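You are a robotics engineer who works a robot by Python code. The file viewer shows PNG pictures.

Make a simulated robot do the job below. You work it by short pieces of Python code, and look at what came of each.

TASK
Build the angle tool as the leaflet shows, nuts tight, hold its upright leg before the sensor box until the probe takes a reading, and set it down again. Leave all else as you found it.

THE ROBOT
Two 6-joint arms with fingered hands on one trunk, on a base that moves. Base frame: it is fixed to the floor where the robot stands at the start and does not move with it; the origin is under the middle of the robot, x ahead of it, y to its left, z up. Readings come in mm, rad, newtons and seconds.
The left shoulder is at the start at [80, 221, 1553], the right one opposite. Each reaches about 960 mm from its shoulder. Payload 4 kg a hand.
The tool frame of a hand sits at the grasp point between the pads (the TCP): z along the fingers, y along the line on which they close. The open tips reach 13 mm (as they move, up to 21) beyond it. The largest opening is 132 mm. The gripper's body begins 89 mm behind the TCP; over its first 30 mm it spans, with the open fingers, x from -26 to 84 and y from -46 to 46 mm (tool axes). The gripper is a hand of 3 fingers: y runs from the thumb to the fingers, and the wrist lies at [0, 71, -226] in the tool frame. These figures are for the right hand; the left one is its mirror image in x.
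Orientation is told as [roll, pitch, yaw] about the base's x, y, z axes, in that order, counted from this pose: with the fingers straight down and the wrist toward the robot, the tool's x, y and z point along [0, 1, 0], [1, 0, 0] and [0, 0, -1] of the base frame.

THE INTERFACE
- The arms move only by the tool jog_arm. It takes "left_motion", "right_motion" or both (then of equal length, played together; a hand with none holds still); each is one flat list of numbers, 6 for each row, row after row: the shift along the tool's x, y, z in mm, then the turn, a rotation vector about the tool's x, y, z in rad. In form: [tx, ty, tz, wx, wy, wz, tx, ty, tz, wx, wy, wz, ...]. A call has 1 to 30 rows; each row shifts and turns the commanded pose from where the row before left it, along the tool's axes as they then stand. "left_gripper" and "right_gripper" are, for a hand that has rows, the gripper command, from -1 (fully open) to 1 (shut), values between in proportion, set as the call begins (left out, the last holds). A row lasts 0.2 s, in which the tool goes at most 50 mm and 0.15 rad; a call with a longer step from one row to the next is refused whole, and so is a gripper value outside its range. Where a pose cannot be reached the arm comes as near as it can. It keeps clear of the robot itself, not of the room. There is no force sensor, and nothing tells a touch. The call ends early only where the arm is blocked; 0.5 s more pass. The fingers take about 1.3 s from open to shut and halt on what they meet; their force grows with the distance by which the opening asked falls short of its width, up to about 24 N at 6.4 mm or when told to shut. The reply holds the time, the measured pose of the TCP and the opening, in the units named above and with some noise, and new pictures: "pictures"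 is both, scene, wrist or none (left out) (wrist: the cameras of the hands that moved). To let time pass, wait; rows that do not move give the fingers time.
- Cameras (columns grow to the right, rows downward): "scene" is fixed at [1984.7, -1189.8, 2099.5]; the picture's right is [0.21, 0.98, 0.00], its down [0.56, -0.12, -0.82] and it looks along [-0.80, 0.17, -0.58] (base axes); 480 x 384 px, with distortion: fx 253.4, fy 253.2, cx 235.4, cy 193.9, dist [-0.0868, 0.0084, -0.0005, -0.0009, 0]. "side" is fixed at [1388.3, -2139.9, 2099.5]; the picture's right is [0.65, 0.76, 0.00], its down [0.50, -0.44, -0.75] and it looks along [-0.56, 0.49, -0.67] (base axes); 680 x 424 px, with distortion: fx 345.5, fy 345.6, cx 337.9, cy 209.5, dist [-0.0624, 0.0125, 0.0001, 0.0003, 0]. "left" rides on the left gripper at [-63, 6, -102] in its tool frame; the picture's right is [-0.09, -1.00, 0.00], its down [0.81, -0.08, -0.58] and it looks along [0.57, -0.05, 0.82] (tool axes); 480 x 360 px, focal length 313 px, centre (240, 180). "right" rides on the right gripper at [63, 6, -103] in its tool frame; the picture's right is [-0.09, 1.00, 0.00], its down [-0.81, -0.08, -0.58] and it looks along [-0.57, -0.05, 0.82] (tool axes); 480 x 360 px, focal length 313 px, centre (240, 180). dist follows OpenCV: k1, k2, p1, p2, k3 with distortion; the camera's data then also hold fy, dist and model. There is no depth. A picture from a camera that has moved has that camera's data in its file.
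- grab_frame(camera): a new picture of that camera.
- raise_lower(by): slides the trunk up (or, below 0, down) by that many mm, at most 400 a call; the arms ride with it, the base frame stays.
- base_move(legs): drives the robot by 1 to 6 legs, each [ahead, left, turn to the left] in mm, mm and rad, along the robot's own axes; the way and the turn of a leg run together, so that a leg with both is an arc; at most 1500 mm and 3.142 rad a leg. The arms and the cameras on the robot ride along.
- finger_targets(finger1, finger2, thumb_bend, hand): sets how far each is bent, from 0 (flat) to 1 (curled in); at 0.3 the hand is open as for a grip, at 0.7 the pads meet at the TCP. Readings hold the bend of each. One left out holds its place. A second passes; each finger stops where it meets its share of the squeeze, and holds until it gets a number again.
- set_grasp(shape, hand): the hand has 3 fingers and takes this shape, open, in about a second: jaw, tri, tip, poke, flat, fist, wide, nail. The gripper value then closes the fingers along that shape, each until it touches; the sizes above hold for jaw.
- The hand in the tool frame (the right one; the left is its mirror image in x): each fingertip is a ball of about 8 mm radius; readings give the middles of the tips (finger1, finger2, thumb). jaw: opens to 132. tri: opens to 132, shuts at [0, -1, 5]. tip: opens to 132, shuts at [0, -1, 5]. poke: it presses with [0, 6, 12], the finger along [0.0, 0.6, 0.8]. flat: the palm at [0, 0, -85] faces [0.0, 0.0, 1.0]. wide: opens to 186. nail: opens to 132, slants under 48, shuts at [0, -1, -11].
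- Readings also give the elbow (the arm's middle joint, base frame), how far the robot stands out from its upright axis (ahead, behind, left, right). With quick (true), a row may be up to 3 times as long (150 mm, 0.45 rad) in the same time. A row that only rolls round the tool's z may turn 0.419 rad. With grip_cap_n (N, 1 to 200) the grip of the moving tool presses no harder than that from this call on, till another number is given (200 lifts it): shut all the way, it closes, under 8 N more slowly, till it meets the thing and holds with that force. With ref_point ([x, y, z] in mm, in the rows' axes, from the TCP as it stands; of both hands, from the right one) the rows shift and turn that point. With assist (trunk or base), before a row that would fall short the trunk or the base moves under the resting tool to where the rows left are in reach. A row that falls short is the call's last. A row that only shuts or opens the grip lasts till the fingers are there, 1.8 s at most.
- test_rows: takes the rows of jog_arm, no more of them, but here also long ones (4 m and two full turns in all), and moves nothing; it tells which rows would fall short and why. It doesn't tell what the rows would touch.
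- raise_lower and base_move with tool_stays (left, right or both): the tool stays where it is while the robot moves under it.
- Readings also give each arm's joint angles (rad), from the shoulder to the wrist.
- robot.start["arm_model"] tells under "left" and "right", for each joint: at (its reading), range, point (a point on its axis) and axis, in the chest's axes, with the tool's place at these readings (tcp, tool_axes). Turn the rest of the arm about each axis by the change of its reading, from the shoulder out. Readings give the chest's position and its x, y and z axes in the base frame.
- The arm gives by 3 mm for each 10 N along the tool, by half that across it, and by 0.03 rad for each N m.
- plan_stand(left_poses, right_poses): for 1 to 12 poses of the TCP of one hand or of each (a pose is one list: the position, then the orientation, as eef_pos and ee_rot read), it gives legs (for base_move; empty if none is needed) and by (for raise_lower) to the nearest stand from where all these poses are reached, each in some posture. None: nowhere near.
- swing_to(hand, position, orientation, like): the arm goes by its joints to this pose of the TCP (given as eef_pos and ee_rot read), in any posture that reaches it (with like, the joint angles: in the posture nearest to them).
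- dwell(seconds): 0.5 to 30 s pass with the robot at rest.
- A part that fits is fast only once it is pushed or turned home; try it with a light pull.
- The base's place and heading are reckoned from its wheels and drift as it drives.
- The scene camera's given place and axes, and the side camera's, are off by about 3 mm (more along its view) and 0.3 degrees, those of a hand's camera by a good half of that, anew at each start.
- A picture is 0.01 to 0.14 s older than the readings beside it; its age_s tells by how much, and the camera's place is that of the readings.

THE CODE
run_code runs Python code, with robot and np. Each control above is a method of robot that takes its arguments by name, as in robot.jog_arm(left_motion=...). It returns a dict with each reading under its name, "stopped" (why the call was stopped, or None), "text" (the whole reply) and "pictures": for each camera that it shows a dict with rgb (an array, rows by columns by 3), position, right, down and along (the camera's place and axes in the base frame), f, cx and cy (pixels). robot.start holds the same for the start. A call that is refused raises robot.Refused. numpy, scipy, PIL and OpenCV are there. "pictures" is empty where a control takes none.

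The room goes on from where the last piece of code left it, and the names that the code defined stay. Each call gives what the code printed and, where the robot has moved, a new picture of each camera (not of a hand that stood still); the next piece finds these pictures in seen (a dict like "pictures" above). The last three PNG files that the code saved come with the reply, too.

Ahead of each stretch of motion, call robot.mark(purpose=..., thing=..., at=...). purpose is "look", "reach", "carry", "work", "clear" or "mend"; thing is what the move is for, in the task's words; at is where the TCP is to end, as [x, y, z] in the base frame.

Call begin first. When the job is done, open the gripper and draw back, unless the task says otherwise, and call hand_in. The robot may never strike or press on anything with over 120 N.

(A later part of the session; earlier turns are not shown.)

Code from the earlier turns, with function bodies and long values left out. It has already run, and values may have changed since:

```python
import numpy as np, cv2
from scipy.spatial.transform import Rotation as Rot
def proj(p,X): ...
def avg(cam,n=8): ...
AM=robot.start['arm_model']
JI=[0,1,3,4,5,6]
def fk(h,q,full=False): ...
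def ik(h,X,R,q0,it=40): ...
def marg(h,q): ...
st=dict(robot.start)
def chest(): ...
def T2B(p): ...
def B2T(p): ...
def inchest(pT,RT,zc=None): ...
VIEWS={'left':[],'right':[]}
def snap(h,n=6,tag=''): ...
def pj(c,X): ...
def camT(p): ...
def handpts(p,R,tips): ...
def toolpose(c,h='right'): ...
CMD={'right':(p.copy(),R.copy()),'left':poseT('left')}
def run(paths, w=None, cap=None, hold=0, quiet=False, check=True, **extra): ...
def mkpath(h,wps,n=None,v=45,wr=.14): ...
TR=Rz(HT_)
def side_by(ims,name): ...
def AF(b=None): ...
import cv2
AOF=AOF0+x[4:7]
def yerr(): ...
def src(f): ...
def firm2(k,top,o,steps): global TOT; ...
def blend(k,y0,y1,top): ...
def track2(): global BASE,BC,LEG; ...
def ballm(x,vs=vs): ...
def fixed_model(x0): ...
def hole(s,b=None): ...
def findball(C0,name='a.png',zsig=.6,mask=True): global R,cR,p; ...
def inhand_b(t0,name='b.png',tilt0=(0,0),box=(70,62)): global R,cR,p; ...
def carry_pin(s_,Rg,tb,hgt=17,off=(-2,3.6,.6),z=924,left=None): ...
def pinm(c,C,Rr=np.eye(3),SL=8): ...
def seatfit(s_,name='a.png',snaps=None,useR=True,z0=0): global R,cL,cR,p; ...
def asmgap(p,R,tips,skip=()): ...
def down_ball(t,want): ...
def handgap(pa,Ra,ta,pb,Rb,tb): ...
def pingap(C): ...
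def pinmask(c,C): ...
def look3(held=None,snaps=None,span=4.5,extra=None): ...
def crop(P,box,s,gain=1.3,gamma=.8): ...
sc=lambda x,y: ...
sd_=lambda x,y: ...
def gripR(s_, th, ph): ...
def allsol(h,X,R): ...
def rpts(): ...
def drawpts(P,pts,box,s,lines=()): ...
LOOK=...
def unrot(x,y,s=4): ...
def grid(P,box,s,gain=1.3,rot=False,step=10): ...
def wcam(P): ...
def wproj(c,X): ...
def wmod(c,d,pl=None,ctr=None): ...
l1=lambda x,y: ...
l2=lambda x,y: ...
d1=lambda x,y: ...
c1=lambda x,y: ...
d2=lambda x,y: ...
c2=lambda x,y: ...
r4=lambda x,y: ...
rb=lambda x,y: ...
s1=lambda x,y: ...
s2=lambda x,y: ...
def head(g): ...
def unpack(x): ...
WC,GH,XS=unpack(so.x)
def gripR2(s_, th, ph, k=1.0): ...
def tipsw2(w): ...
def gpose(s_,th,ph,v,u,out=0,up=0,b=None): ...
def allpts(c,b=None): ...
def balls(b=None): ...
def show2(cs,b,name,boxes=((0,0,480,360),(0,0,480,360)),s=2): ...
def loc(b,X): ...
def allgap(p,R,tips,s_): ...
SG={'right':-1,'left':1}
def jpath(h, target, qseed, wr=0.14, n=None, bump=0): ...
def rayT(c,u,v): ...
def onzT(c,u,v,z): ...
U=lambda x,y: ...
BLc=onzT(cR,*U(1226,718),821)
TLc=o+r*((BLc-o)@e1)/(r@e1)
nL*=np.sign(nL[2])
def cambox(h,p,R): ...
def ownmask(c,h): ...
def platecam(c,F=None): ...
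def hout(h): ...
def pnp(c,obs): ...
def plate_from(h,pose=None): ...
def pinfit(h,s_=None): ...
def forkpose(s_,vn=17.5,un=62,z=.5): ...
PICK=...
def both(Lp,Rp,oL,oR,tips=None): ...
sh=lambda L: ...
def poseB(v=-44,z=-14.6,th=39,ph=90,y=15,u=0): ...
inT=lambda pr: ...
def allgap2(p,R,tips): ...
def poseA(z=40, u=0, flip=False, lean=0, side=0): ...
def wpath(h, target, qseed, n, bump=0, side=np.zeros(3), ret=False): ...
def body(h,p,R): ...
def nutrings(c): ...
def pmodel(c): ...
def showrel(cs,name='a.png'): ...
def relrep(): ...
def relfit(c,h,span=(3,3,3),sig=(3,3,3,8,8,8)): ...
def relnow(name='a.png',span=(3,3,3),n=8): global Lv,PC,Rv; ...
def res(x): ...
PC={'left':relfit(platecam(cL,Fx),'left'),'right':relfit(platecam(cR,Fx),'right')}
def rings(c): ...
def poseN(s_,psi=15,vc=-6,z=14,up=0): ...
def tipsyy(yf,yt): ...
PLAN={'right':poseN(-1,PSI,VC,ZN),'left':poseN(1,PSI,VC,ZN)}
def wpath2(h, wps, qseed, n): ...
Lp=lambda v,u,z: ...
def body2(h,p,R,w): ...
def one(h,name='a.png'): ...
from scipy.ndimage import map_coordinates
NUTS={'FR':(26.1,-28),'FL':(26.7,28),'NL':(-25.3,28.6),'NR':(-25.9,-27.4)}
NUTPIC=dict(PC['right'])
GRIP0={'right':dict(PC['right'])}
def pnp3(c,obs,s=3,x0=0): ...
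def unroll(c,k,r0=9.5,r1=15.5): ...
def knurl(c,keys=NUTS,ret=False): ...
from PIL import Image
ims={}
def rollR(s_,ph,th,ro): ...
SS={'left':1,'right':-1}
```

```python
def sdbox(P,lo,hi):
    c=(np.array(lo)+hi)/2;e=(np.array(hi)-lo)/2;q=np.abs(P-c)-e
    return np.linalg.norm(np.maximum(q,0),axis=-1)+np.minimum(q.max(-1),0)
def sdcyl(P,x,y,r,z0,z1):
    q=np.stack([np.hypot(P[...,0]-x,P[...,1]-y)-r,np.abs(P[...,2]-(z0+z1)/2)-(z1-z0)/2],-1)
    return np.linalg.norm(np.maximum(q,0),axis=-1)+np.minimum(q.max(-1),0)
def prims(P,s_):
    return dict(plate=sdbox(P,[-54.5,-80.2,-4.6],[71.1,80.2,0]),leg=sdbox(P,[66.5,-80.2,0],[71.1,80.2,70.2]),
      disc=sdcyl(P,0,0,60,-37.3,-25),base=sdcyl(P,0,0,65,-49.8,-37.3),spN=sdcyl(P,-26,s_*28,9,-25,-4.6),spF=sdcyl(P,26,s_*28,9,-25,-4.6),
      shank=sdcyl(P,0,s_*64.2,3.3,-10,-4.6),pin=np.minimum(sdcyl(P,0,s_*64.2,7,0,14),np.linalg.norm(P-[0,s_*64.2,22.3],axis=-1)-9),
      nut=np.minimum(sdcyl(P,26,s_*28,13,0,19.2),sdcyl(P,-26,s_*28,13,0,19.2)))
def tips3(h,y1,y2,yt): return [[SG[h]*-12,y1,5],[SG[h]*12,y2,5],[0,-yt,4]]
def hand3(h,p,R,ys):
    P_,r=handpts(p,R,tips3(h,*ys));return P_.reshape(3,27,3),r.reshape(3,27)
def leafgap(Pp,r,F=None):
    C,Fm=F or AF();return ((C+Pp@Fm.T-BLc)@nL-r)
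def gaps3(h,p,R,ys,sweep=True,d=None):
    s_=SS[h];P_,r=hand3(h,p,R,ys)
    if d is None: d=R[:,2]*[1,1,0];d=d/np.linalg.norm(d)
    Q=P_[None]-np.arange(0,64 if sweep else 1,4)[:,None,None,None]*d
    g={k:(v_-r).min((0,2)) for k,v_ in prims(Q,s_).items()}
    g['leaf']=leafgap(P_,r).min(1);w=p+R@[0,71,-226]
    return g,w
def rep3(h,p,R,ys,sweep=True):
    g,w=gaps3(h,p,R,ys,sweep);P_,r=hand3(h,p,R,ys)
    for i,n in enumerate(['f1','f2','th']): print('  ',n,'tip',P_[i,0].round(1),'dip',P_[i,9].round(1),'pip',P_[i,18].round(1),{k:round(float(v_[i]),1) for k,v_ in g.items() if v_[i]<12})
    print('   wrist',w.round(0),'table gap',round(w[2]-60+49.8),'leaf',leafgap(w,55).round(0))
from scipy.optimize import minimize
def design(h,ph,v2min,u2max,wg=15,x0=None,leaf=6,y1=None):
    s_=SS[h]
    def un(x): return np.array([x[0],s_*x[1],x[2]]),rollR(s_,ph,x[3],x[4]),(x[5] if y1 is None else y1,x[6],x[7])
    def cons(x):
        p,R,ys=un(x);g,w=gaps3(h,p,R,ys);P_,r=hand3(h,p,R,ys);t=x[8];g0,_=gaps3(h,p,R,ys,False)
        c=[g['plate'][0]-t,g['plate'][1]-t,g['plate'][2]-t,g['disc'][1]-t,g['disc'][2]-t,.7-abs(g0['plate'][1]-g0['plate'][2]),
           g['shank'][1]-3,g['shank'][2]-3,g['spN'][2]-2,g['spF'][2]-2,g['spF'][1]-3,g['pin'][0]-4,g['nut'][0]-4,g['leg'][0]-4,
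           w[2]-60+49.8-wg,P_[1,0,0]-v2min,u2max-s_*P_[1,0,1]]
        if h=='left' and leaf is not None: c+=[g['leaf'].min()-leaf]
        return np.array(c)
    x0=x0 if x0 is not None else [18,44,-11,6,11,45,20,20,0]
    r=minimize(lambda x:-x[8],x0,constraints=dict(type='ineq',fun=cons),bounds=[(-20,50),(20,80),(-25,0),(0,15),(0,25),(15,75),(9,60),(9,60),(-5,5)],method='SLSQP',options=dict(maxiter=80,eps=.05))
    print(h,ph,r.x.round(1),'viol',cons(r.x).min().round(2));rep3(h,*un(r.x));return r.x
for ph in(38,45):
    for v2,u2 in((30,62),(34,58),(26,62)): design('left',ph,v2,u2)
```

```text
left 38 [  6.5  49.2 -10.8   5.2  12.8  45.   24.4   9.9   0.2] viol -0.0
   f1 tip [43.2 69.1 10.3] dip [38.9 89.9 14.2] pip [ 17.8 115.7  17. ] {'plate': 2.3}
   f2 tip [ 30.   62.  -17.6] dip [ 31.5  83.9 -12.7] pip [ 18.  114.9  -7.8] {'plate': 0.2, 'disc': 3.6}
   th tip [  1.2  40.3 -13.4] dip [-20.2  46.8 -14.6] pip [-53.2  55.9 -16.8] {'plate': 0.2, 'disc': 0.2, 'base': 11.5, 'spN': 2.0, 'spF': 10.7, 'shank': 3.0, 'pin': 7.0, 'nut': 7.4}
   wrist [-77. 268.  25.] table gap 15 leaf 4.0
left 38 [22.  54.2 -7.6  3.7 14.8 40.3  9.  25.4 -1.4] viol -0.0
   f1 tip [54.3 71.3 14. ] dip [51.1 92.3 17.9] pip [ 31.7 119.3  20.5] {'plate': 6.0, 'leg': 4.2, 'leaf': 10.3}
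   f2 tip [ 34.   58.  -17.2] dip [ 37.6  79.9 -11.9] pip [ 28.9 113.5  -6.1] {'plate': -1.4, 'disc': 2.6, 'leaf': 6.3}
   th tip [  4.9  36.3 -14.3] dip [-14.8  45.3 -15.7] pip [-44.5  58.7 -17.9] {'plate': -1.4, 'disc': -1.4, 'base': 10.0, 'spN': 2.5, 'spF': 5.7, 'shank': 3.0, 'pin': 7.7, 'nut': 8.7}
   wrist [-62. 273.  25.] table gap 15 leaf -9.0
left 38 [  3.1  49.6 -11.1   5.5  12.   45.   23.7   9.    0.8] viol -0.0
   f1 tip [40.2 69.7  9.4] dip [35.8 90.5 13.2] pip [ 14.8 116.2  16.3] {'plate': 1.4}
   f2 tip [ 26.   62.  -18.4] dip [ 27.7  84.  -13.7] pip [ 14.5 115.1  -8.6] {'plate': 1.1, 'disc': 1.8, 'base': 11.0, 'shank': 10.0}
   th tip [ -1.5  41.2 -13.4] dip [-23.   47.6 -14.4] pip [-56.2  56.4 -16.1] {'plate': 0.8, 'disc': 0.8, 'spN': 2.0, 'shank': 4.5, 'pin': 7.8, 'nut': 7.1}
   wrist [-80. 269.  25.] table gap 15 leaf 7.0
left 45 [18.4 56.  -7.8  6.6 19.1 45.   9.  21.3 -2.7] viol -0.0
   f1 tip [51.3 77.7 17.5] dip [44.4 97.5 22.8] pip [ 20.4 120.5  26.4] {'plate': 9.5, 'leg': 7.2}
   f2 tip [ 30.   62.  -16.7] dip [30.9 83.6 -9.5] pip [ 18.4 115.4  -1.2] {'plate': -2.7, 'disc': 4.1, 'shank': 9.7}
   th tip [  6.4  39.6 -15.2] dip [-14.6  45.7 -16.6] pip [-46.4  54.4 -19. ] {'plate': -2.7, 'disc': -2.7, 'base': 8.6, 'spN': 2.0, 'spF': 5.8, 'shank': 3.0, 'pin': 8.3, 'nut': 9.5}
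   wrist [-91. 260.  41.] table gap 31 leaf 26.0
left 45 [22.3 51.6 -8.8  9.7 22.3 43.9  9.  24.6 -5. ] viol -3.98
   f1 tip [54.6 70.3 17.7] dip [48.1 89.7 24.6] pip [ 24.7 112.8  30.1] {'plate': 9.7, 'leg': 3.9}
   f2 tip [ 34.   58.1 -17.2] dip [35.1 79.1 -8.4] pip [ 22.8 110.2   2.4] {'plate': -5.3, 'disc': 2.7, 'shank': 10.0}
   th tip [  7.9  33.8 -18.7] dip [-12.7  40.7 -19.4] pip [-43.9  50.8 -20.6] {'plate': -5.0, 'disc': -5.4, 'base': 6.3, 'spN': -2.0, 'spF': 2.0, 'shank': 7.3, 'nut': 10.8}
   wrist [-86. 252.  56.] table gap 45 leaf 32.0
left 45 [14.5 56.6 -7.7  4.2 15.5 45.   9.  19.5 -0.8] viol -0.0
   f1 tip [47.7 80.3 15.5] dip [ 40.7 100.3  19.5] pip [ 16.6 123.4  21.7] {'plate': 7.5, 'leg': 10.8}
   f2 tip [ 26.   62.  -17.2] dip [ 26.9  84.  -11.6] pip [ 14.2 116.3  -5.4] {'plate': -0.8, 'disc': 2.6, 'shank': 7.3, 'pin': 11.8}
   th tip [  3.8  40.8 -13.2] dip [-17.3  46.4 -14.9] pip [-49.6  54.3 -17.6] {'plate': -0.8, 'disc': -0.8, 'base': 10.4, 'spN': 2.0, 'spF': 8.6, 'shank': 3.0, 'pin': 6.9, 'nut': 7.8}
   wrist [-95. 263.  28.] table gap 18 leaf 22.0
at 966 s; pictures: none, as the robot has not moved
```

```python
for ph in(15,22,30):
    for v2,u2 in((32,62),(36,58)): design('right',ph,v2,u2)
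for ph in(22,30): design('right',ph,32,62,y1=74)
```

```text
right 15 [ -3.5  57.  -12.9   6.4  10.7  61.1  34.    9.    1.5] viol -0.0
   f1 tip [ 54.3 -64.7   9.5] dip [ 53.9 -86.5  12.9] pip [  37.5 -117.    15.1] {'plate': 1.5, 'leg': 4.0}
   f2 tip [ 32.  -62.  -18.9] dip [ 39.3 -82.2 -14.6] pip [  34.8 -115.1  -10.2] {'plate': 1.5, 'disc': 3.5, 'base': 11.0}
   th tip [-11.1 -51.  -15. ] dip [-28.5 -65.3 -15.5] pip [-55.6 -86.3 -16.4] {'plate': 1.5, 'disc': 1.5, 'spN': 10.4, 'shank': 4.0, 'pin': 8.7}
   wrist [   6. -291.   25.] table gap 15 leaf 142.0
right 15 [ -9.1  50.5 -13.6   6.8   9.8  66.8  44.1   9.    0.9] viol -0.0
   f1 tip [ 54.5 -59.6   8.9] dip [ 52.5 -81.7  12.1] pip [  33.6 -111.6   14.3] {'plate': 0.9, 'leg': 4.0}
   f2 tip [ 36.  -58.  -18.5] dip [ 40.5 -78.8 -14.5] pip [  31.5 -110.7  -10.6] {'plate': 0.9, 'disc': 2.5, 'base': 11.1}
   th tip [-16.7 -44.6 -15.6] dip [-34.1 -58.8 -15.8] pip [-61.3 -79.8 -16.1] {'plate': 1.4, 'disc': 0.9, 'spN': 2.0, 'shank': 10.8, 'nut': 8.7}
   wrist [   1. -284.   25.] table gap 15 leaf 144.0
right 22 [  7.   56.5 -11.2   5.7  11.4  46.9  23.3  17.    1.2] viol -0.0
   f1 tip [ 50.1 -66.3   9.2] dip [ 51.2 -87.5  12.9] pip [  37.2 -117.9   16. ] {'plate': 1.2, 'leg': 7.2}
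   f2 tip [ 32.  -62.  -18.8] dip [ 39.8 -82.7 -14.2] pip [  35.9 -116.3   -9.1] {'plate': 1.2, 'disc': 3.6, 'base': 11.1}
   th tip [ -7.1 -46.9 -14.9] dip [-24.9 -59.9 -15.4] pip [-52.4 -79.  -16.3] {'plate': 1.2, 'disc': 1.2, 'spN': 9.2, 'shank': 3.0, 'pin': 8.1, 'nut': 12.0}
   wrist [ -12. -290.   25.] table gap 15 leaf 157.0
right 22 [  5.2  50.2 -12.3   6.   11.2  50.3  29.7  12.7   0.6] viol -0.0
   f1 tip [ 51.5 -61.1   8.6] dip [ 51.6 -82.5  12.3] pip [  36.1 -112.3   15.2] {'plate': 0.6, 'leg': 6.3}
   f2 tip [ 36.  -58.  -18.8] dip [ 42.  -78.8 -14.3] pip [  35.3 -111.5   -9.6] {'plate': 0.6, 'disc': 2.4, 'base': 10.8}
   th tip [ -5.  -42.1 -15.2] dip [-23.4 -54.6 -15.7] pip [-52.  -72.9 -16.7] {'plate': 0.6, 'disc': 0.6, 'spN': 6.2, 'shank': 3.0, 'pin': 8.3, 'nut': 10.3}
   wrist [ -14. -283.   25.] table gap 15 leaf 156.0
right 30 [ -0.4  48.4 -12.1   6.1  11.   52.7  33.2   9.    1. ] viol -0.0
   f1 tip [ 46.1 -66.8   9. ] dip [ 42.5 -87.9  12.6] pip [  22.1 -114.8   15.4] {'plate': 1.0}
   f2 tip [ 32.  -62.  -18.1] dip [ 34.1 -83.4 -13.8] pip [  21.5 -114.2   -9.4] {'plate': 1.0, 'disc': 4.0, 'base': 11.8}
   th tip [ -6.1 -40.7 -14.3] dip [-26.6 -49.9 -14.9] pip [-58.3 -63.2 -16.1] {'plate': 1.0, 'disc': 1.0, 'spN': 2.3, 'shank': 6.5, 'pin': 9.5, 'nut': 7.7}
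   wrist [ -52. -277.   25.] table gap 15 leaf 183.0
right 30 [19.2 53.3 -9.3  4.8 12.8 39.  14.6 24.8 -0.3] viol -0.0
   f1 tip [ 53.2 -65.2  10.6] dip [ 53.5 -86.5  14.6] pip [  38.6 -116.2   17.8] {'plate': 2.6, 'leg': 4.6}
   f2 tip [ 36.  -58.  -18.2] dip [ 42.  -79.3 -13.3] pip [  36.5 -113.1   -7.8] {'plate': -0.3, 'disc': 2.7, 'base': 11.4}
   th tip [  0.1 -38.1 -15.1] dip [-18.3 -49.6 -15.9] pip [-46.2 -66.8 -17. ] {'plate': -0.3, 'disc': -0.3, 'base': 11.3, 'spN': 4.9, 'spF': 10.8, 'shank': 3.0, 'pin': 8.3, 'nut': 9.8}
   wrist [ -33. -282.   25.] table gap 15 leaf 170.0
right 22 [16.5 60.2 -9.3  5.1 11.8 45.  12.8 27.3  1. ] viol -0.0
   f1 tip [ 84.2 -79.6  17. ] dip [  77.4 -101.6   19.4] pip [  51.9 -128.1   19.6] {'leg': 4.0}
   f2 tip [ 32.  -62.  -18.9] dip [ 41.2 -82.1 -14.1] pip [  41.1 -116.5   -8.6] {'plate': 1.0, 'disc': 3.5, 'base': 11.0}
   th tip [ -7.  -47.  -15.3] dip [-23.1 -61.3 -15.5] pip [-47.2 -82.7 -16. ] {'plate': 1.0, 'disc': 1.0, 'spN': 9.8, 'shank': 3.0, 'pin': 8.4}
   wrist [  -3. -294.   25.] table gap 15 leaf 151.0
right 30 [19.  59.4 -8.4  4.5 13.  45.  10.1 27.9  0.5] viol -0.02
   f1 tip [ 82.7 -87.9  19.5] dip [  73.  -108.7   21.7] pip [  44.1 -131.4   21.2] {'leg': 5.9}
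   f2 tip [ 32.  -62.  -18.2] dip [ 38.6 -83.2 -13.3] pip [  34.5 -117.6   -7.6] {'plate': 0.5, 'disc': 3.9, 'base': 11.7}
   th tip [ -2.7 -42.8 -15. ] dip [-20.6 -54.9 -15.7] pip [-47.1 -73.  -16.7] {'plate': 0.4, 'disc': 0.5, 'spN': 8.0, 'shank': 3.0, 'pin': 8.2, 'nut': 11.3}
   wrist [ -33. -288.   25.] table gap 15 leaf 172.0
at 966 s; pictures: none, as the robot has not moved
```

```python
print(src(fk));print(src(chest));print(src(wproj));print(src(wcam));print(WC.keys())
S_=avg('side',10);C_=avg('scene',10)
def armpts(h,q=None):
    c,Cc=chest();x,r,pp,aa=fk(h,np.array(st[h+'_joint angles']) if q is None else q,True);return c+pp@Cc.T,aa@Cc.T
for h in SG:
    pp,aa=armpts(h);print(h,pp.round(0).tolist(),aa.round(2).tolist())
    print(proj(S_,pp[-3:]).round(0),proj(C_,pp[-3:]).round(0))
side_by([crop(S_,(190,250,280,350),10,1.7),crop(C_,(35,170,125,250),10,1.7)],'a.png')
```

```text
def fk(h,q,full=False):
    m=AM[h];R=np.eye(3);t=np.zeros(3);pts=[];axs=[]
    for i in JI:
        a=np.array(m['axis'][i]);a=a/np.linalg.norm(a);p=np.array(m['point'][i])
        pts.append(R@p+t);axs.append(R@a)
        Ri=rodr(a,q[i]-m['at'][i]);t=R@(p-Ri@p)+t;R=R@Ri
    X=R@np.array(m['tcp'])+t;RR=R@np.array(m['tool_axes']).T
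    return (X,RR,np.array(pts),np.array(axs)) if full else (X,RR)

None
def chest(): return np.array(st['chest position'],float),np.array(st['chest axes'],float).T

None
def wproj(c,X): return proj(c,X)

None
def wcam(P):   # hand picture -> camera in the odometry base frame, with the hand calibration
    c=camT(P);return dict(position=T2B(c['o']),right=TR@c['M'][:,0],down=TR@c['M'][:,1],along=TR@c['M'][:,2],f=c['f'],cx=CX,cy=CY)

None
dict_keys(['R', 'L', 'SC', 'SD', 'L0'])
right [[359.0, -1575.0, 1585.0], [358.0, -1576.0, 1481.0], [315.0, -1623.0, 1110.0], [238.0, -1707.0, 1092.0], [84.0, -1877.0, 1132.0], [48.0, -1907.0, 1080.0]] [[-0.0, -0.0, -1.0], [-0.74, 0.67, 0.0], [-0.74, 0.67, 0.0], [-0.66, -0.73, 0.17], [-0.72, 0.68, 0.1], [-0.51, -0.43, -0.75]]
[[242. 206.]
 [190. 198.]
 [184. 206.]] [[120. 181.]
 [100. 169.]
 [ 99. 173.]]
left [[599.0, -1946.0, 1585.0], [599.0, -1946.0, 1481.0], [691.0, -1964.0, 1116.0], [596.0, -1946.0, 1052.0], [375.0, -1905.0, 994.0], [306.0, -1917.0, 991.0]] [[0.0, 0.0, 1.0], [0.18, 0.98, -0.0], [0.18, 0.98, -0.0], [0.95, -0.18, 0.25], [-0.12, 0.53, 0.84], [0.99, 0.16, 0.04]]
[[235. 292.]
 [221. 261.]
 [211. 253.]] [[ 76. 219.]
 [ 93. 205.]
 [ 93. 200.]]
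at 966 s; pictures: a.png
```

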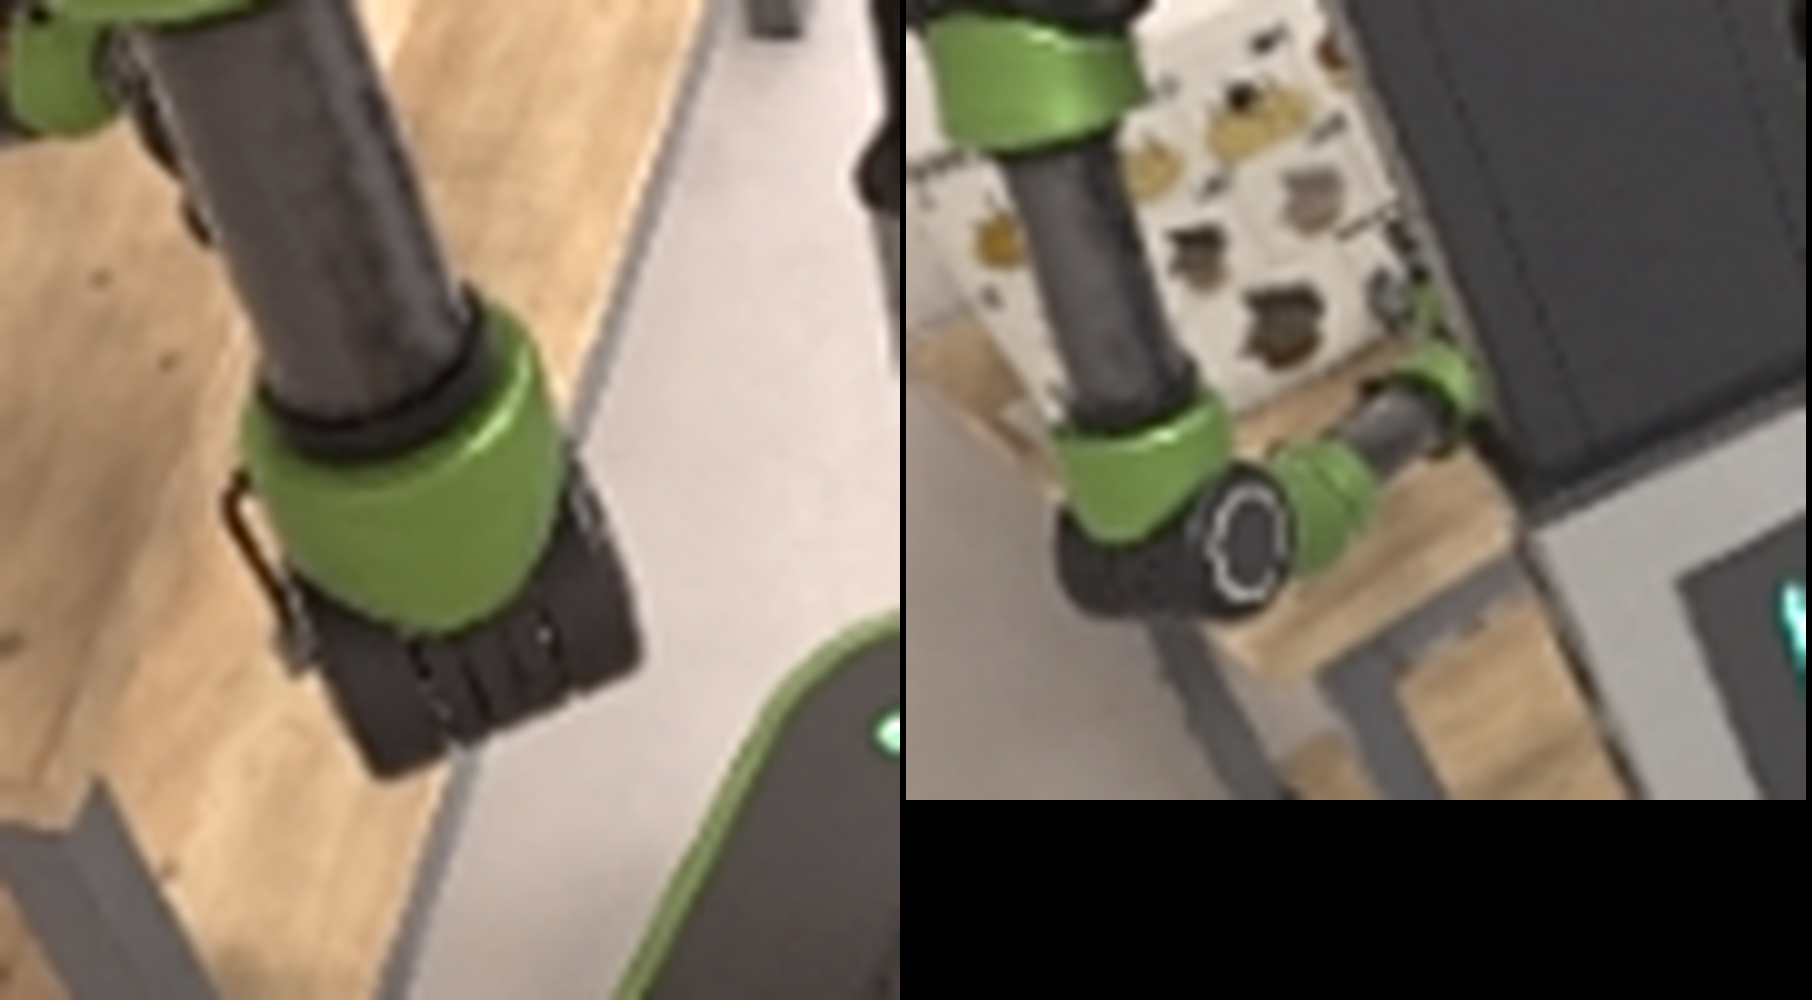

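```python
P0=robot.start['pictures'];print(P0.keys(),LOOK.keys() if isinstance(LOOK,dict) else type(LOOK),PICK.keys())
c0=np.array(robot.start['chest position']);C0=np.array(robot.start['chest axes']).T
out=[]
for cam in('scene','side'):
  for h in SG:
    x,r,pp,aa=fk(h,np.array(robot.start[h+'_joint angles']),True);pp=c0+pp@C0.T;aa=aa@C0.T
    u,v_=proj(P0[cam],pp[4])[0];b=(int(u-25),int(v_-25),int(u+25),int(v_+25));im=crop(P0[cam],b,10,1.7).copy()
    w,a=pp[4],aa[4];e1=np.cross(a,[0,0,1]);e1/=np.linalg.norm(e1);e2=np.cross(a,e1);t=np.linspace(0,2*np.pi,40)
    X=np.vstack([w+s*40*a+36*(np.outer(np.cos(t),e1)+np.outer(np.sin(t),e2)) for s in(-1,1)])
    for U_ in proj(P0[cam],X): cv2.circle(im,(int((U_[0]-b[0]+.5)*10),int((U_[1]-b[1]+.5)*10)),2,(255,0,0),-1)
    out.append(im)
side_by([np.vstack(out[:2]),np.vstack(out[2:])],'a.png')
```

```text
dict_keys(['scene', 'right', 'left', 'side']) dict_keys(['L', 'R', 'SC', 'SD', 'odo', 'zc']) dict_keys(['odo', 'zc', 'PC', 'BASE', 'CMD', 'SC', 'SD', 'read'])
at 966 s; pictures: a.png
```

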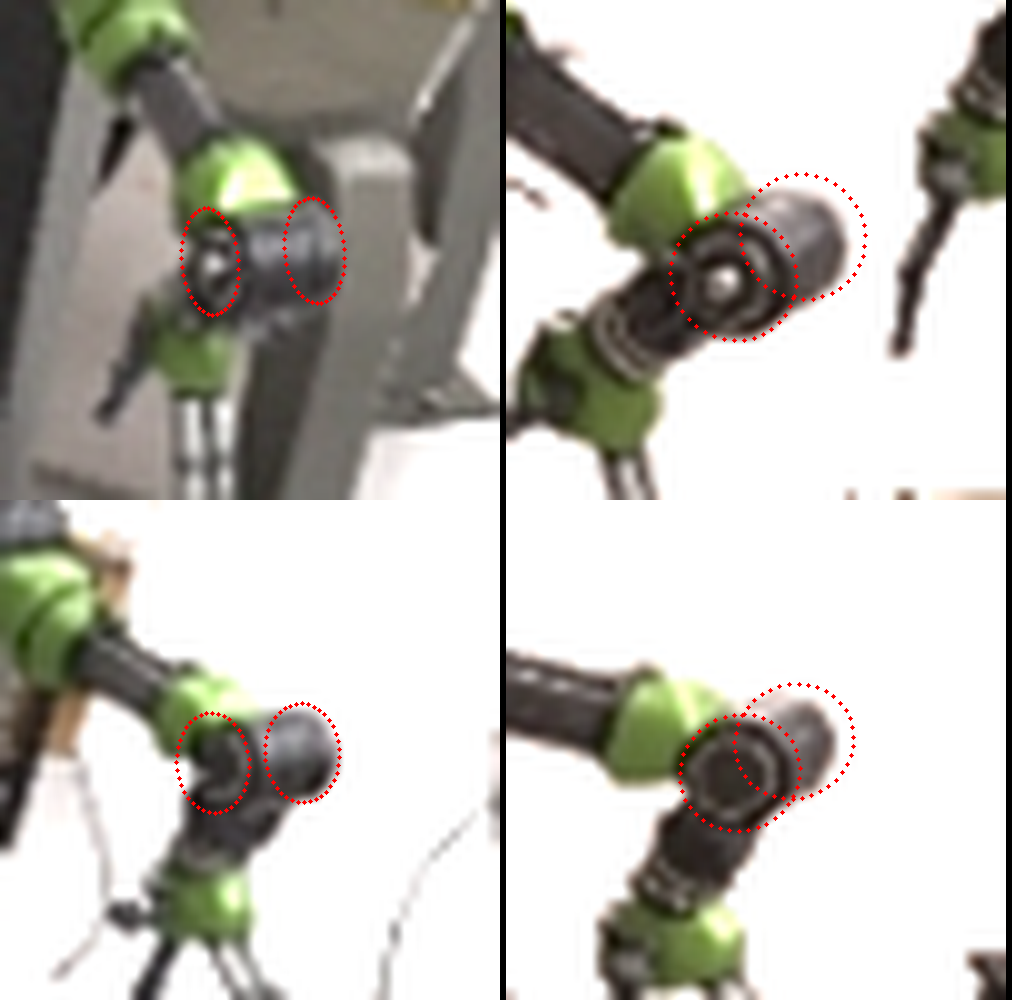

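```python
def mkp(h,ph,x): return np.array([x[0],SS[h]*x[1],x[2]]),rollR(SS[h],ph,x[3],x[4]),(x[5],x[6],x[7])
def cage(D,W=45,com=(11,0,-20),tilt=(0,0),k=3.85,verbose=True):
    H={h:hand3(h,*D[h]) for h in D};g=Rot.from_rotvec(np.radians([tilt[0],tilt[1],0])).inv().apply([0,0,1.])
    def pens(x):
        Rm=Rot.from_rotvec(x[3:]/60).as_matrix();o={}
        for h,(P_,r) in H.items():
            Q=(P_-x[:3])@Rm
            for kk,v_ in prims(Q,SS[h]).items(): o[h,kk]=np.maximum(0,(r-v_).reshape(3,3,9).max(-1))
        return o,Rm
    def E(x):
        o,Rm=pens(x);return W*(x[:3]+Rm@com)@g+.5*k*sum((v_.max(1)**2).sum() for v_ in o.values())
    x=np.array([0,0,-4.,0,0,0])
    for it_ in range(40):
        r=minimize(E,x,method='L-BFGS-B',bounds=[(a-1.5,a+1.5) for a in x],options=dict(eps=.01,maxiter=30));d=np.abs(r.x-x).max();x=r.x
        if d<.03: break
    o,Rm=pens(x)
    print('W',W,'com',com[0],'tilt',tilt,'-> shift',x[:3].round(1),'rot',np.degrees(x[3:]/60).round(1),{h[0]+['1','2','t'][i]+kk:round(k*float(v_[i].max()),1) for (h,kk),v_ in o.items() for i in range(3) if v_[i].max()>.05})
    return x
xl=design('left',40,29,62,leaf=8);xr=design('right',26,34,61)
D={'left':mkp('left',40,xl),'right':mkp('right',26,xr)}
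for tl in((0,0),(0,3),(0,-3),(3,0),(-3,0)): cage(D,tilt=tl)
cage(D,W=25,com=(15,0,-12),tilt=(0,3));cage(D,W=55,com=(8,0,-24),tilt=(0,-3))
```

```text
left 40 [ 9.6 51.5 -9.8  4.7 13.6 45.  19.3 13.4 -0.2] viol -0.0
   f1 tip [45.3 72.6 12. ] dip [40.2 93.2 15.8] pip [ 18.2 118.3  18.3] {'plate': 4.0}
   f2 tip [ 29.   62.  -17.3] dip [ 30.6  84.  -12.3] pip [ 17.7 115.5  -7.1] {'plate': -0.2, 'disc': 3.4, 'shank': 11.0}
   th tip [  2.1  40.3 -13.2] dip [-19.2  46.6 -14.7] pip [-51.8  55.5 -17.1] {'plate': -0.2, 'disc': -0.2, 'base': 11.1, 'spN': 2.0, 'spF': 9.9, 'shank': 3.0, 'pin': 6.9, 'nut': 7.5}
   wrist [-81. 267.  25.] table gap 15 leaf 8.0
right 26 [ 11.3  54.7 -10.7   5.4  12.   42.1  21.1  19.4   0.6] viol -0.01
   f1 tip [ 49.1 -65.5   9.2] dip [ 50.  -86.7  13.2] pip [  35.9 -116.8   16.4] {'plate': 1.2, 'leg': 8.2}
   f2 tip [ 34.  -61.  -18.5] dip [ 40.7 -82.1 -13.7] pip [  35.3 -115.6   -8.5] {'plate': 0.6, 'disc': 3.8, 'base': 11.4}
   th tip [ -4.2 -43.1 -15.1] dip [-22.6 -55.2 -15.7] pip [-50.7 -72.9 -16.8] {'plate': 0.6, 'disc': 0.6, 'spN': 7.3, 'shank': 3.0, 'pin': 8.3, 'nut': 10.9}
   wrist [ -24. -286.   25.] table gap 15 leaf 165.0
W 45 com 11 tilt (0, 0) -> shift [ 1.5  0.7 -3.4] rot [0.2 1.  0.1] {'l2plate': 15.1, 'ltplate': 10.1, 'r2plate': 12.2, 'rtplate': 8.2}
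W 45 com 11 tilt (0, 3) -> shift [ 7.5 -1.1 -3.8] rot [0.5 0.7 3.1] {'l2plate': 14.3, 'ltplate': 10.6, 'r2plate': 14.4, 'rtplate': 6.9}
W 45 com 11 tilt (0, -3) -> shift [-2.5  2.1 -3.3] rot [ 0.2  0.8 -1.7] {'l2plate': 14.6, 'ltplate': 10.0, 'ltspN': 1.9, 'r2plate': 11.8, 'rtplate': 7.6}
W 45 com 11 tilt (3, 0) -> shift [ 2.3 -3.  -3.5] rot [-0.6  0.4 -2.7] {'l2plate': 13.3, 'ltplate': 12.9, 'r2plate': 12.7, 'rtplate': 6.8}
W 45 com 11 tilt (-3, 0) -> shift [ 1.   1.5 -3.3] rot [ 0.2  1.1 -0.4] {'l2plate': 15.3, 'ltplate': 9.9, 'r2plate': 12.4, 'rtplate': 7.4}
W 25 com 15 tilt (0, 3) -> shift [ 4.5  0.4 -2.2] rot [0.4 1.  1.1] {'l2plate': 9.3, 'ltplate': 4.7, 'r2plate': 8.6, 'rtplate': 3.2}
W 55 com 8 tilt (0, -3) -> shift [-1.4  0.8 -4. ] rot [ 0.2  0.9 -0.3] {'l2plate': 17.3, 'ltplate': 12.5, 'r2plate': 14.9, 'rtplate': 11.0}
at 966 s; pictures: none, as the robot has not moved
```

```python
C,F=AF()
p,R=CMD['right'];tgt=p+F@np.array([-6,-32,22.])
print(allgap2(tgt,R,tipsw2(60)))
robot.mark(purpose='mend',thing='angle tool',at=T2B(tgt).tolist())
old=PC['right'];Fpl=plate_from('right');print(Fpl[0])
run({'right':mkpath('right',[(p+[0,0,10],R),(tgt,R)],n=[1,2])})
Rv=snap('right',12)
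c=platecam(camT(Rv),Fpl);PC['right']=relfit(c,'right',(3,3,3));PLAN['right']=toolpose(PC['right'],'right');one('right')
print(NUTS, type(NUTPIC), list(NUTPIC.keys()), list(GRIP0['right'].keys()))
```

```text
{'leg': 26.1, 'plate': 43.8, 'shank': 55.2, 'disc': 72.2, 'base': 84.4, 'table': 93.6, 'spacer': 55.8, 'nut': 32.3, 'pin': 23.7}
[212.39 231.87 869.42]
right T [171.36 179.73 931.1 ] rpy [-12.09   0.11 162.23] w 59.6 q [-0.19  0.03  1.78 -0.05 -1.09 -2.75] tips [[12.4, 38.4, 4.3], [-12.0, 37.0, 5.4], [-0.4, -39.2, 3.8]] zc 1481.6 t 967.4
right fit [ -0.6  -1.3  -3.5 -11.3  -4.7   2.9] [0.3  0.13 0.13 0.86 1.38 1.03] (0.27, 151)
right tcp [-15.6 -63.6  60.6] plan [-15.6 -63.6  60.6] rot vs plan [0. 0. 0.] tips [[-52.8, -78.7, 54.3], [-53.8, -54.6, 58.3], [23.2, -58.3, 56.5]]
    plate [212.1 231.3 870.8] [  0.03  -0.82 -23.75] read-cmd [-1.8 -0.5  1.3] [0.52, 0.52, 0.52]
{'FR': (26.1, -28), 'FL': (26.7, 28), 'NL': (-25.3, 28.6), 'NR': (-25.9, -27.4)} <class 'dict'> ['o', 'M', 'f', 'img', 'h'] ['o', 'M', 'f', 'img', 'h']
at 967 s; pictures: scene, right, side, a.png
```

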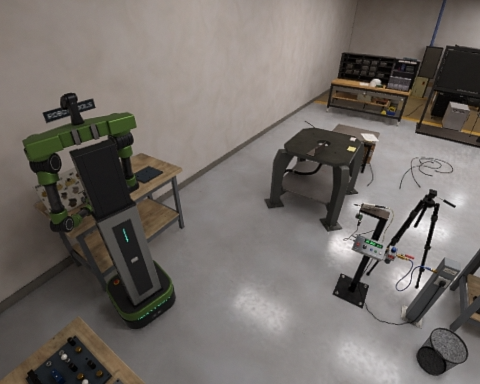

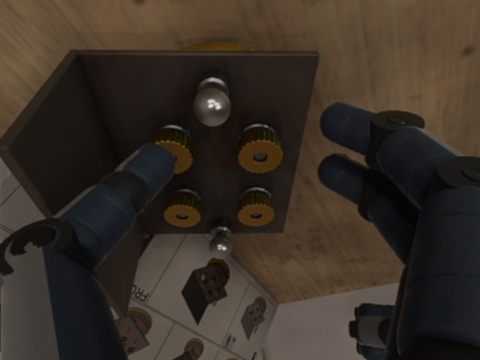

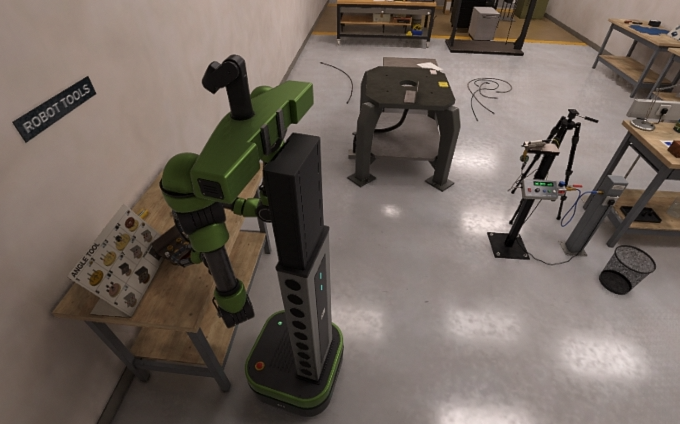

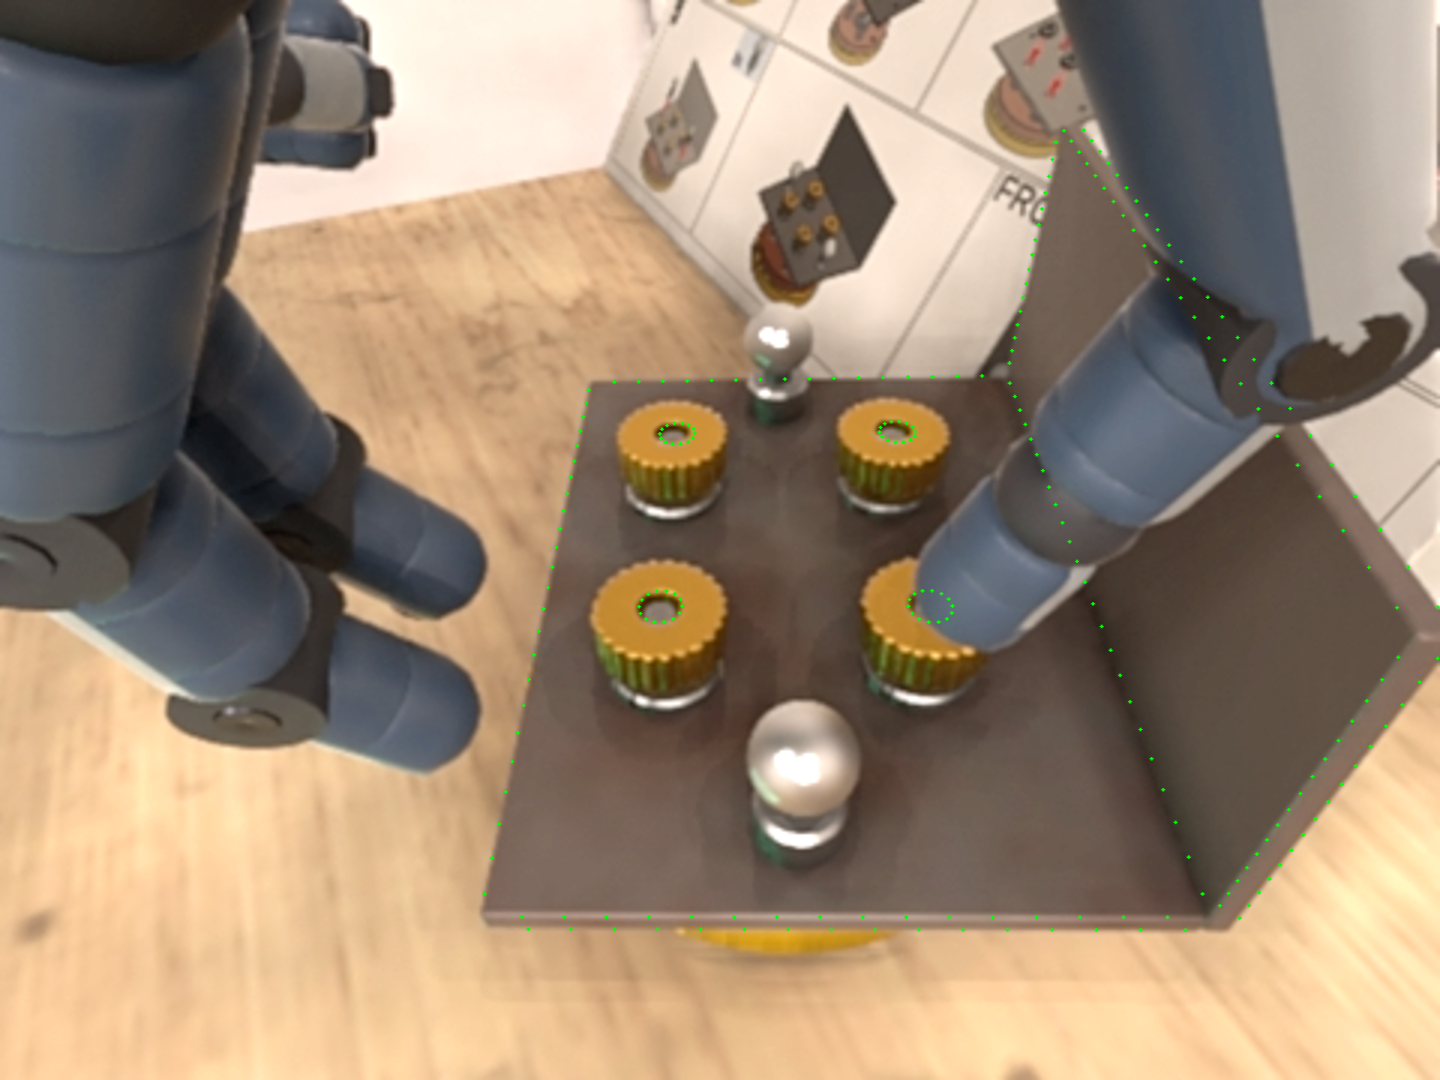

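```python
def rect(c,s,z=19.1,R_=16,k=14):
    g=np.arange(-R_,R_,1/k);V_,U_=np.meshgrid(g,-g);U=pj(c,np.c_[s[0]+V_.ravel(),s[1]+U_.ravel(),np.full(V_.size,z)])
    return np.stack([map_coordinates(c['img']['rgb'][...,j].astype(float),[U[:,1],U[:,0]],order=3,mode='nearest') for j in range(3)],-1).reshape(len(g),len(g),3)
cams=[NUTPIC,GRIP0['right'],old,PC['right']];print([c['img']['t'] for c in cams])
rows=[]
for k in('FR','NR'):
    r_=[]
    for c in cams:
        im=(np.clip((np.clip(rect(c,NUTS[k]),0,255)/255)**.8*2.0,0,1)*255).astype(np.uint8).copy()
        for a in range(0,360,15):
            d=np.array([np.cos(np.radians(a)),-np.sin(np.radians(a))]);cv2.line(im,tuple((224+d*14*8).astype(int).tolist()),tuple((224+d*14*10).astype(int).tolist()),(0,0,255),1,cv2.LINE_AA)
        r_.append(im)
    rows.append(np.hstack(r_))
Image.fromarray(np.vstack(rows)).save('a.png')
```

```text
[951.0, 958.6, 966.3, 967.4]
at 967 s; pictures: a.png
```

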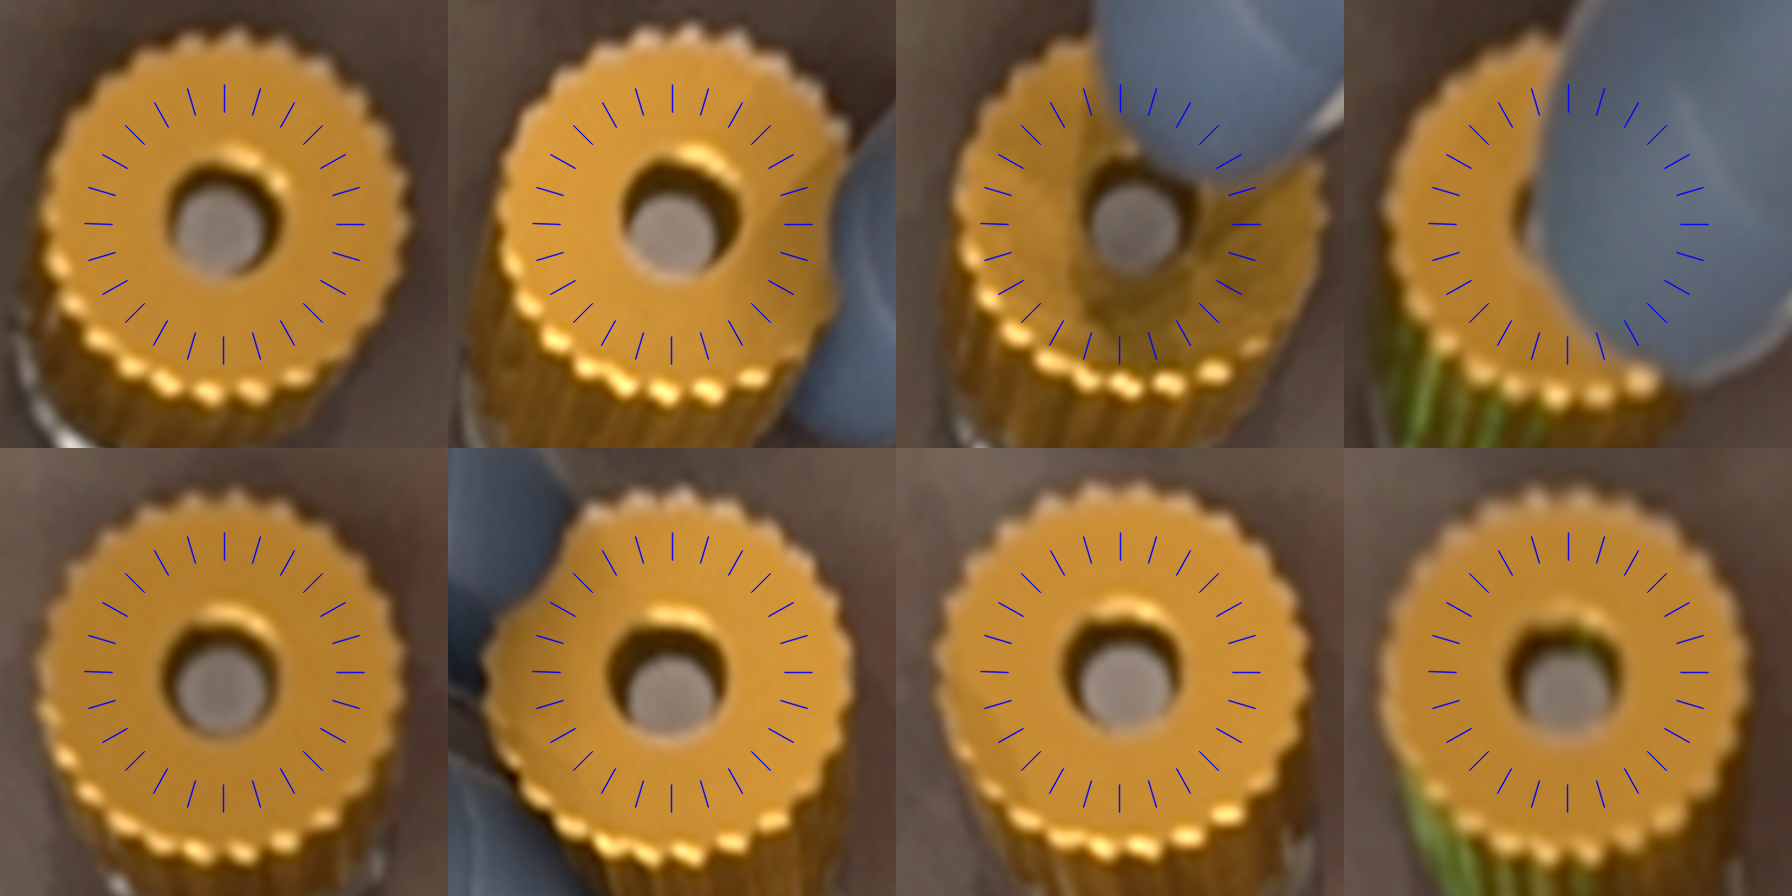

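```python
def armgeom(h,pT,RT_,zc,qseed):
    X,Rr=inchest(pT,RT_,zc);q,ok=ik(h,X,Rr,qseed,80);c,Cc=chest();c=np.array([c[0],c[1],zc]);x,r,pp,aa=fk(h,q,True)
    pp=np.array([B2T(c+Cc@a) for a in pp]);aa=aa@Cc.T@TR
    return q,ok,pp,aa
def wristgap(pp,aa):
    w,a=pp[4],aa[4];f=(pp[3]-w);f/=np.linalg.norm(f);out=[]
    for n,o in((np.array([0,0,1.]),np.array([0,0,821.])),(nL,BLc)):
        c=abs(a@n);d=(w-o)@n
        out+=[d-39*c-35*np.sqrt(1-c*c),d-39*c-35,(w+f*45-o)@n-45]
    return np.round(out)
QS={'left':[0,.3,0,1.,1.25,-1.7,-.4],'right':[.2,.15,0,1.2,1.27,-1.7,-.4]}
cand={}
for ph,v2,u2 in((36,29,62),(38,28,62),(38,30,62),(40,28,62)):
    x=design('left',ph,v2,u2,leaf=7,wg=17);cand[ph,v2]=x
    for zc in(1400,1370):
        q,ok,pp,aa=armgeom('left',*inT(mkp('left',ph,x)[:2]),zc,QS['left']);print('   ',zc,ok,q[JI].round(2),marg('left',q).round(2),wristgap(pp,aa))
xr=design('right',30,32,62,wg=17)
for zc in(1400,1370):
    q,ok,pp,aa=armgeom('right',*inT(mkp('right',30,xr)[:2]),zc,QS['right']);print('   ',zc,ok,q[JI].round(2),marg('right',q).round(2),wristgap(pp,aa))
```

```text
left 36 [  3.3  48.7 -11.4   6.   12.3  45.   26.6   9.    0.6] viol -0.0
   f1 tip [41.1 67.2  9.2] dip [37.5 88.1 13.3] pip [ 17.3 114.6  16.6] {'plate': 1.2}
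   f2 tip [ 29.  62. -18.] dip [ 30.6  83.7 -13.2] pip [ 17.4 114.6  -8.1] {'plate': 0.6, 'disc': 3.0, 'base': 11.6}
   th tip [ -1.6  40.5 -13.8] dip [-22.8  47.6 -14.7] pip [-55.7  57.6 -16.4] {'plate': 0.6, 'disc': 0.6, 'spN': 2.0, 'shank': 4.6, 'pin': 8.1, 'nut': 7.4}
   wrist [-72. 270.  27.] table gap 17 leaf 1.0
    1400 True [ 0.02  0.42  0.72  1.24 -1.76 -0.59] 0.25 [25.  8. 50. 16. 15. 55.]
    1370 True [ 0.02  0.36  0.92  1.26 -1.8  -0.46] 0.21 [27.  6. 45. 12. 10. 54.]
left 38 [  4.5  49.2 -11.1   5.8  12.7  45.   24.3   9.    0.4] viol -0.0
   f1 tip [41.5 68.9  9.9] dip [37.1 89.7 14. ] pip [ 16.  115.5  17.2] {'plate': 1.9}
   f2 tip [ 28.   62.  -17.9] dip [ 29.5  83.9 -12.9] pip [ 16.  114.8  -7.7] {'plate': 0.4, 'disc': 2.7, 'base': 11.6, 'shank': 11.1}
   th tip [ -0.   40.8 -13.5] dip [-21.5  47.2 -14.6] pip [-54.7  56.1 -16.5] {'plate': 0.4, 'disc': 0.4, 'base': 11.9, 'spN': 2.0, 'shank': 3.8, 'pin': 7.4, 'nut': 7.3}
   wrist [-78. 268.  27.] table gap 17 leaf 7.0
    1400 True [ 0.02  0.39  0.77  1.25 -1.73 -0.57] 0.27 [26.  8. 50. 21. 21. 61.]
    1370 True [ 0.02  0.33  0.96  1.28 -1.77 -0.45] 0.24 [27.  6. 44. 17. 16. 60.]
left 38 [  6.3  49.  -11.    5.7  13.   45.   24.6   9.5   0.1] viol -0.0
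   f1 tip [43.1 68.7 10.2] dip [38.7 89.5 14.3] pip [ 17.6 115.2  17.4] {'plate': 2.2}
   f2 tip [ 30.   62.  -17.6] dip [ 31.4  83.8 -12.6] pip [ 17.8 114.7  -7.5] {'plate': 0.1, 'disc': 3.5}
   th tip [  1.3  40.3 -13.6] dip [-20.1  46.8 -14.8] pip [-53.2  55.9 -16.8] {'plate': 0.1, 'disc': 0.1, 'base': 11.5, 'spN': 2.0, 'spF': 10.6, 'shank': 3.0, 'pin': 7.1, 'nut': 7.5}
   wrist [-77. 268.  27.] table gap 17 leaf 6.0
    1400 True [ 0.02  0.4   0.76  1.25 -1.73 -0.58] 0.28 [26.  8. 50. 20. 19. 60.]
    1370 True [ 0.02  0.34  0.95  1.27 -1.77 -0.45] 0.24 [27.  6. 44. 16. 15. 59.]
left 40 [  7.7  50.6 -10.4   5.4  13.5  45.   20.6  11.2   0. ] viol -0.0
   f1 tip [43.6 71.6 11.2] dip [38.5 92.2 15.3] pip [ 16.6 117.2  18.2] {'plate': 3.2}
   f2 tip [ 28.   62.  -17.7] dip [ 29.5  84.  -12.5] pip [ 16.2 115.3  -7.1] {'plate': 0.0, 'disc': 2.9, 'base': 11.9, 'shank': 10.4}
   th tip [  1.7  40.7 -13.3] dip [-19.7  46.8 -14.6] pip [-52.7  55.1 -16.8] {'plate': 0.0, 'disc': 0.0, 'base': 11.4, 'spN': 2.0, 'spF': 10.4, 'shank': 3.0, 'pin': 7.0, 'nut': 7.4}
   wrist [-83. 266.  27.] table gap 17 leaf 11.0
    1400 True [ 0.02  0.37  0.8   1.27 -1.7  -0.56] 0.31 [26.  7. 49. 25. 24. 65.]
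    1370 True [ 0.02  0.31  0.98  1.29 -1.74 -0.44] 0.27 [27.  6. 44. 21. 20. 64.]
right 30 [ -0.5  48.2 -12.3   6.6  11.1  53.6  33.4   9.    1. ] viol -0.01
   f1 tip [ 46.8 -66.9   9.1] dip [ 43.  -87.9  12.8] pip [  22.2 -114.6   15.8] {'plate': 1.1, 'leg': 11.7}
   f2 tip [ 32.  -62.  -18.2] dip [ 34.  -83.3 -13.7] pip [  21.4 -114.1   -9.1] {'plate': 1.0, 'disc': 3.9, 'base': 11.7}
   th tip [ -6.3 -40.6 -14.5] dip [-26.7 -49.8 -15. ] pip [-58.4 -63.1 -15.9] {'plate': 1.0, 'disc': 1.0, 'spN': 2.2, 'shank': 6.7, 'pin': 9.8, 'nut': 7.8}
   wrist [ -52. -276.   27.] table gap 17 leaf 184.0
    1400 True [ 0.22  0.09  1.19  1.32 -1.67 -0.39] 0.34 [ 28.   6.  45. 198. 198. 234.]
    1370 True [ 0.22  0.06  1.32  1.33 -1.69 -0.29] 0.31 [ 29.   5.  40. 195. 194. 233.]
at 967 s; pictures: none, as the robot has not moved
```

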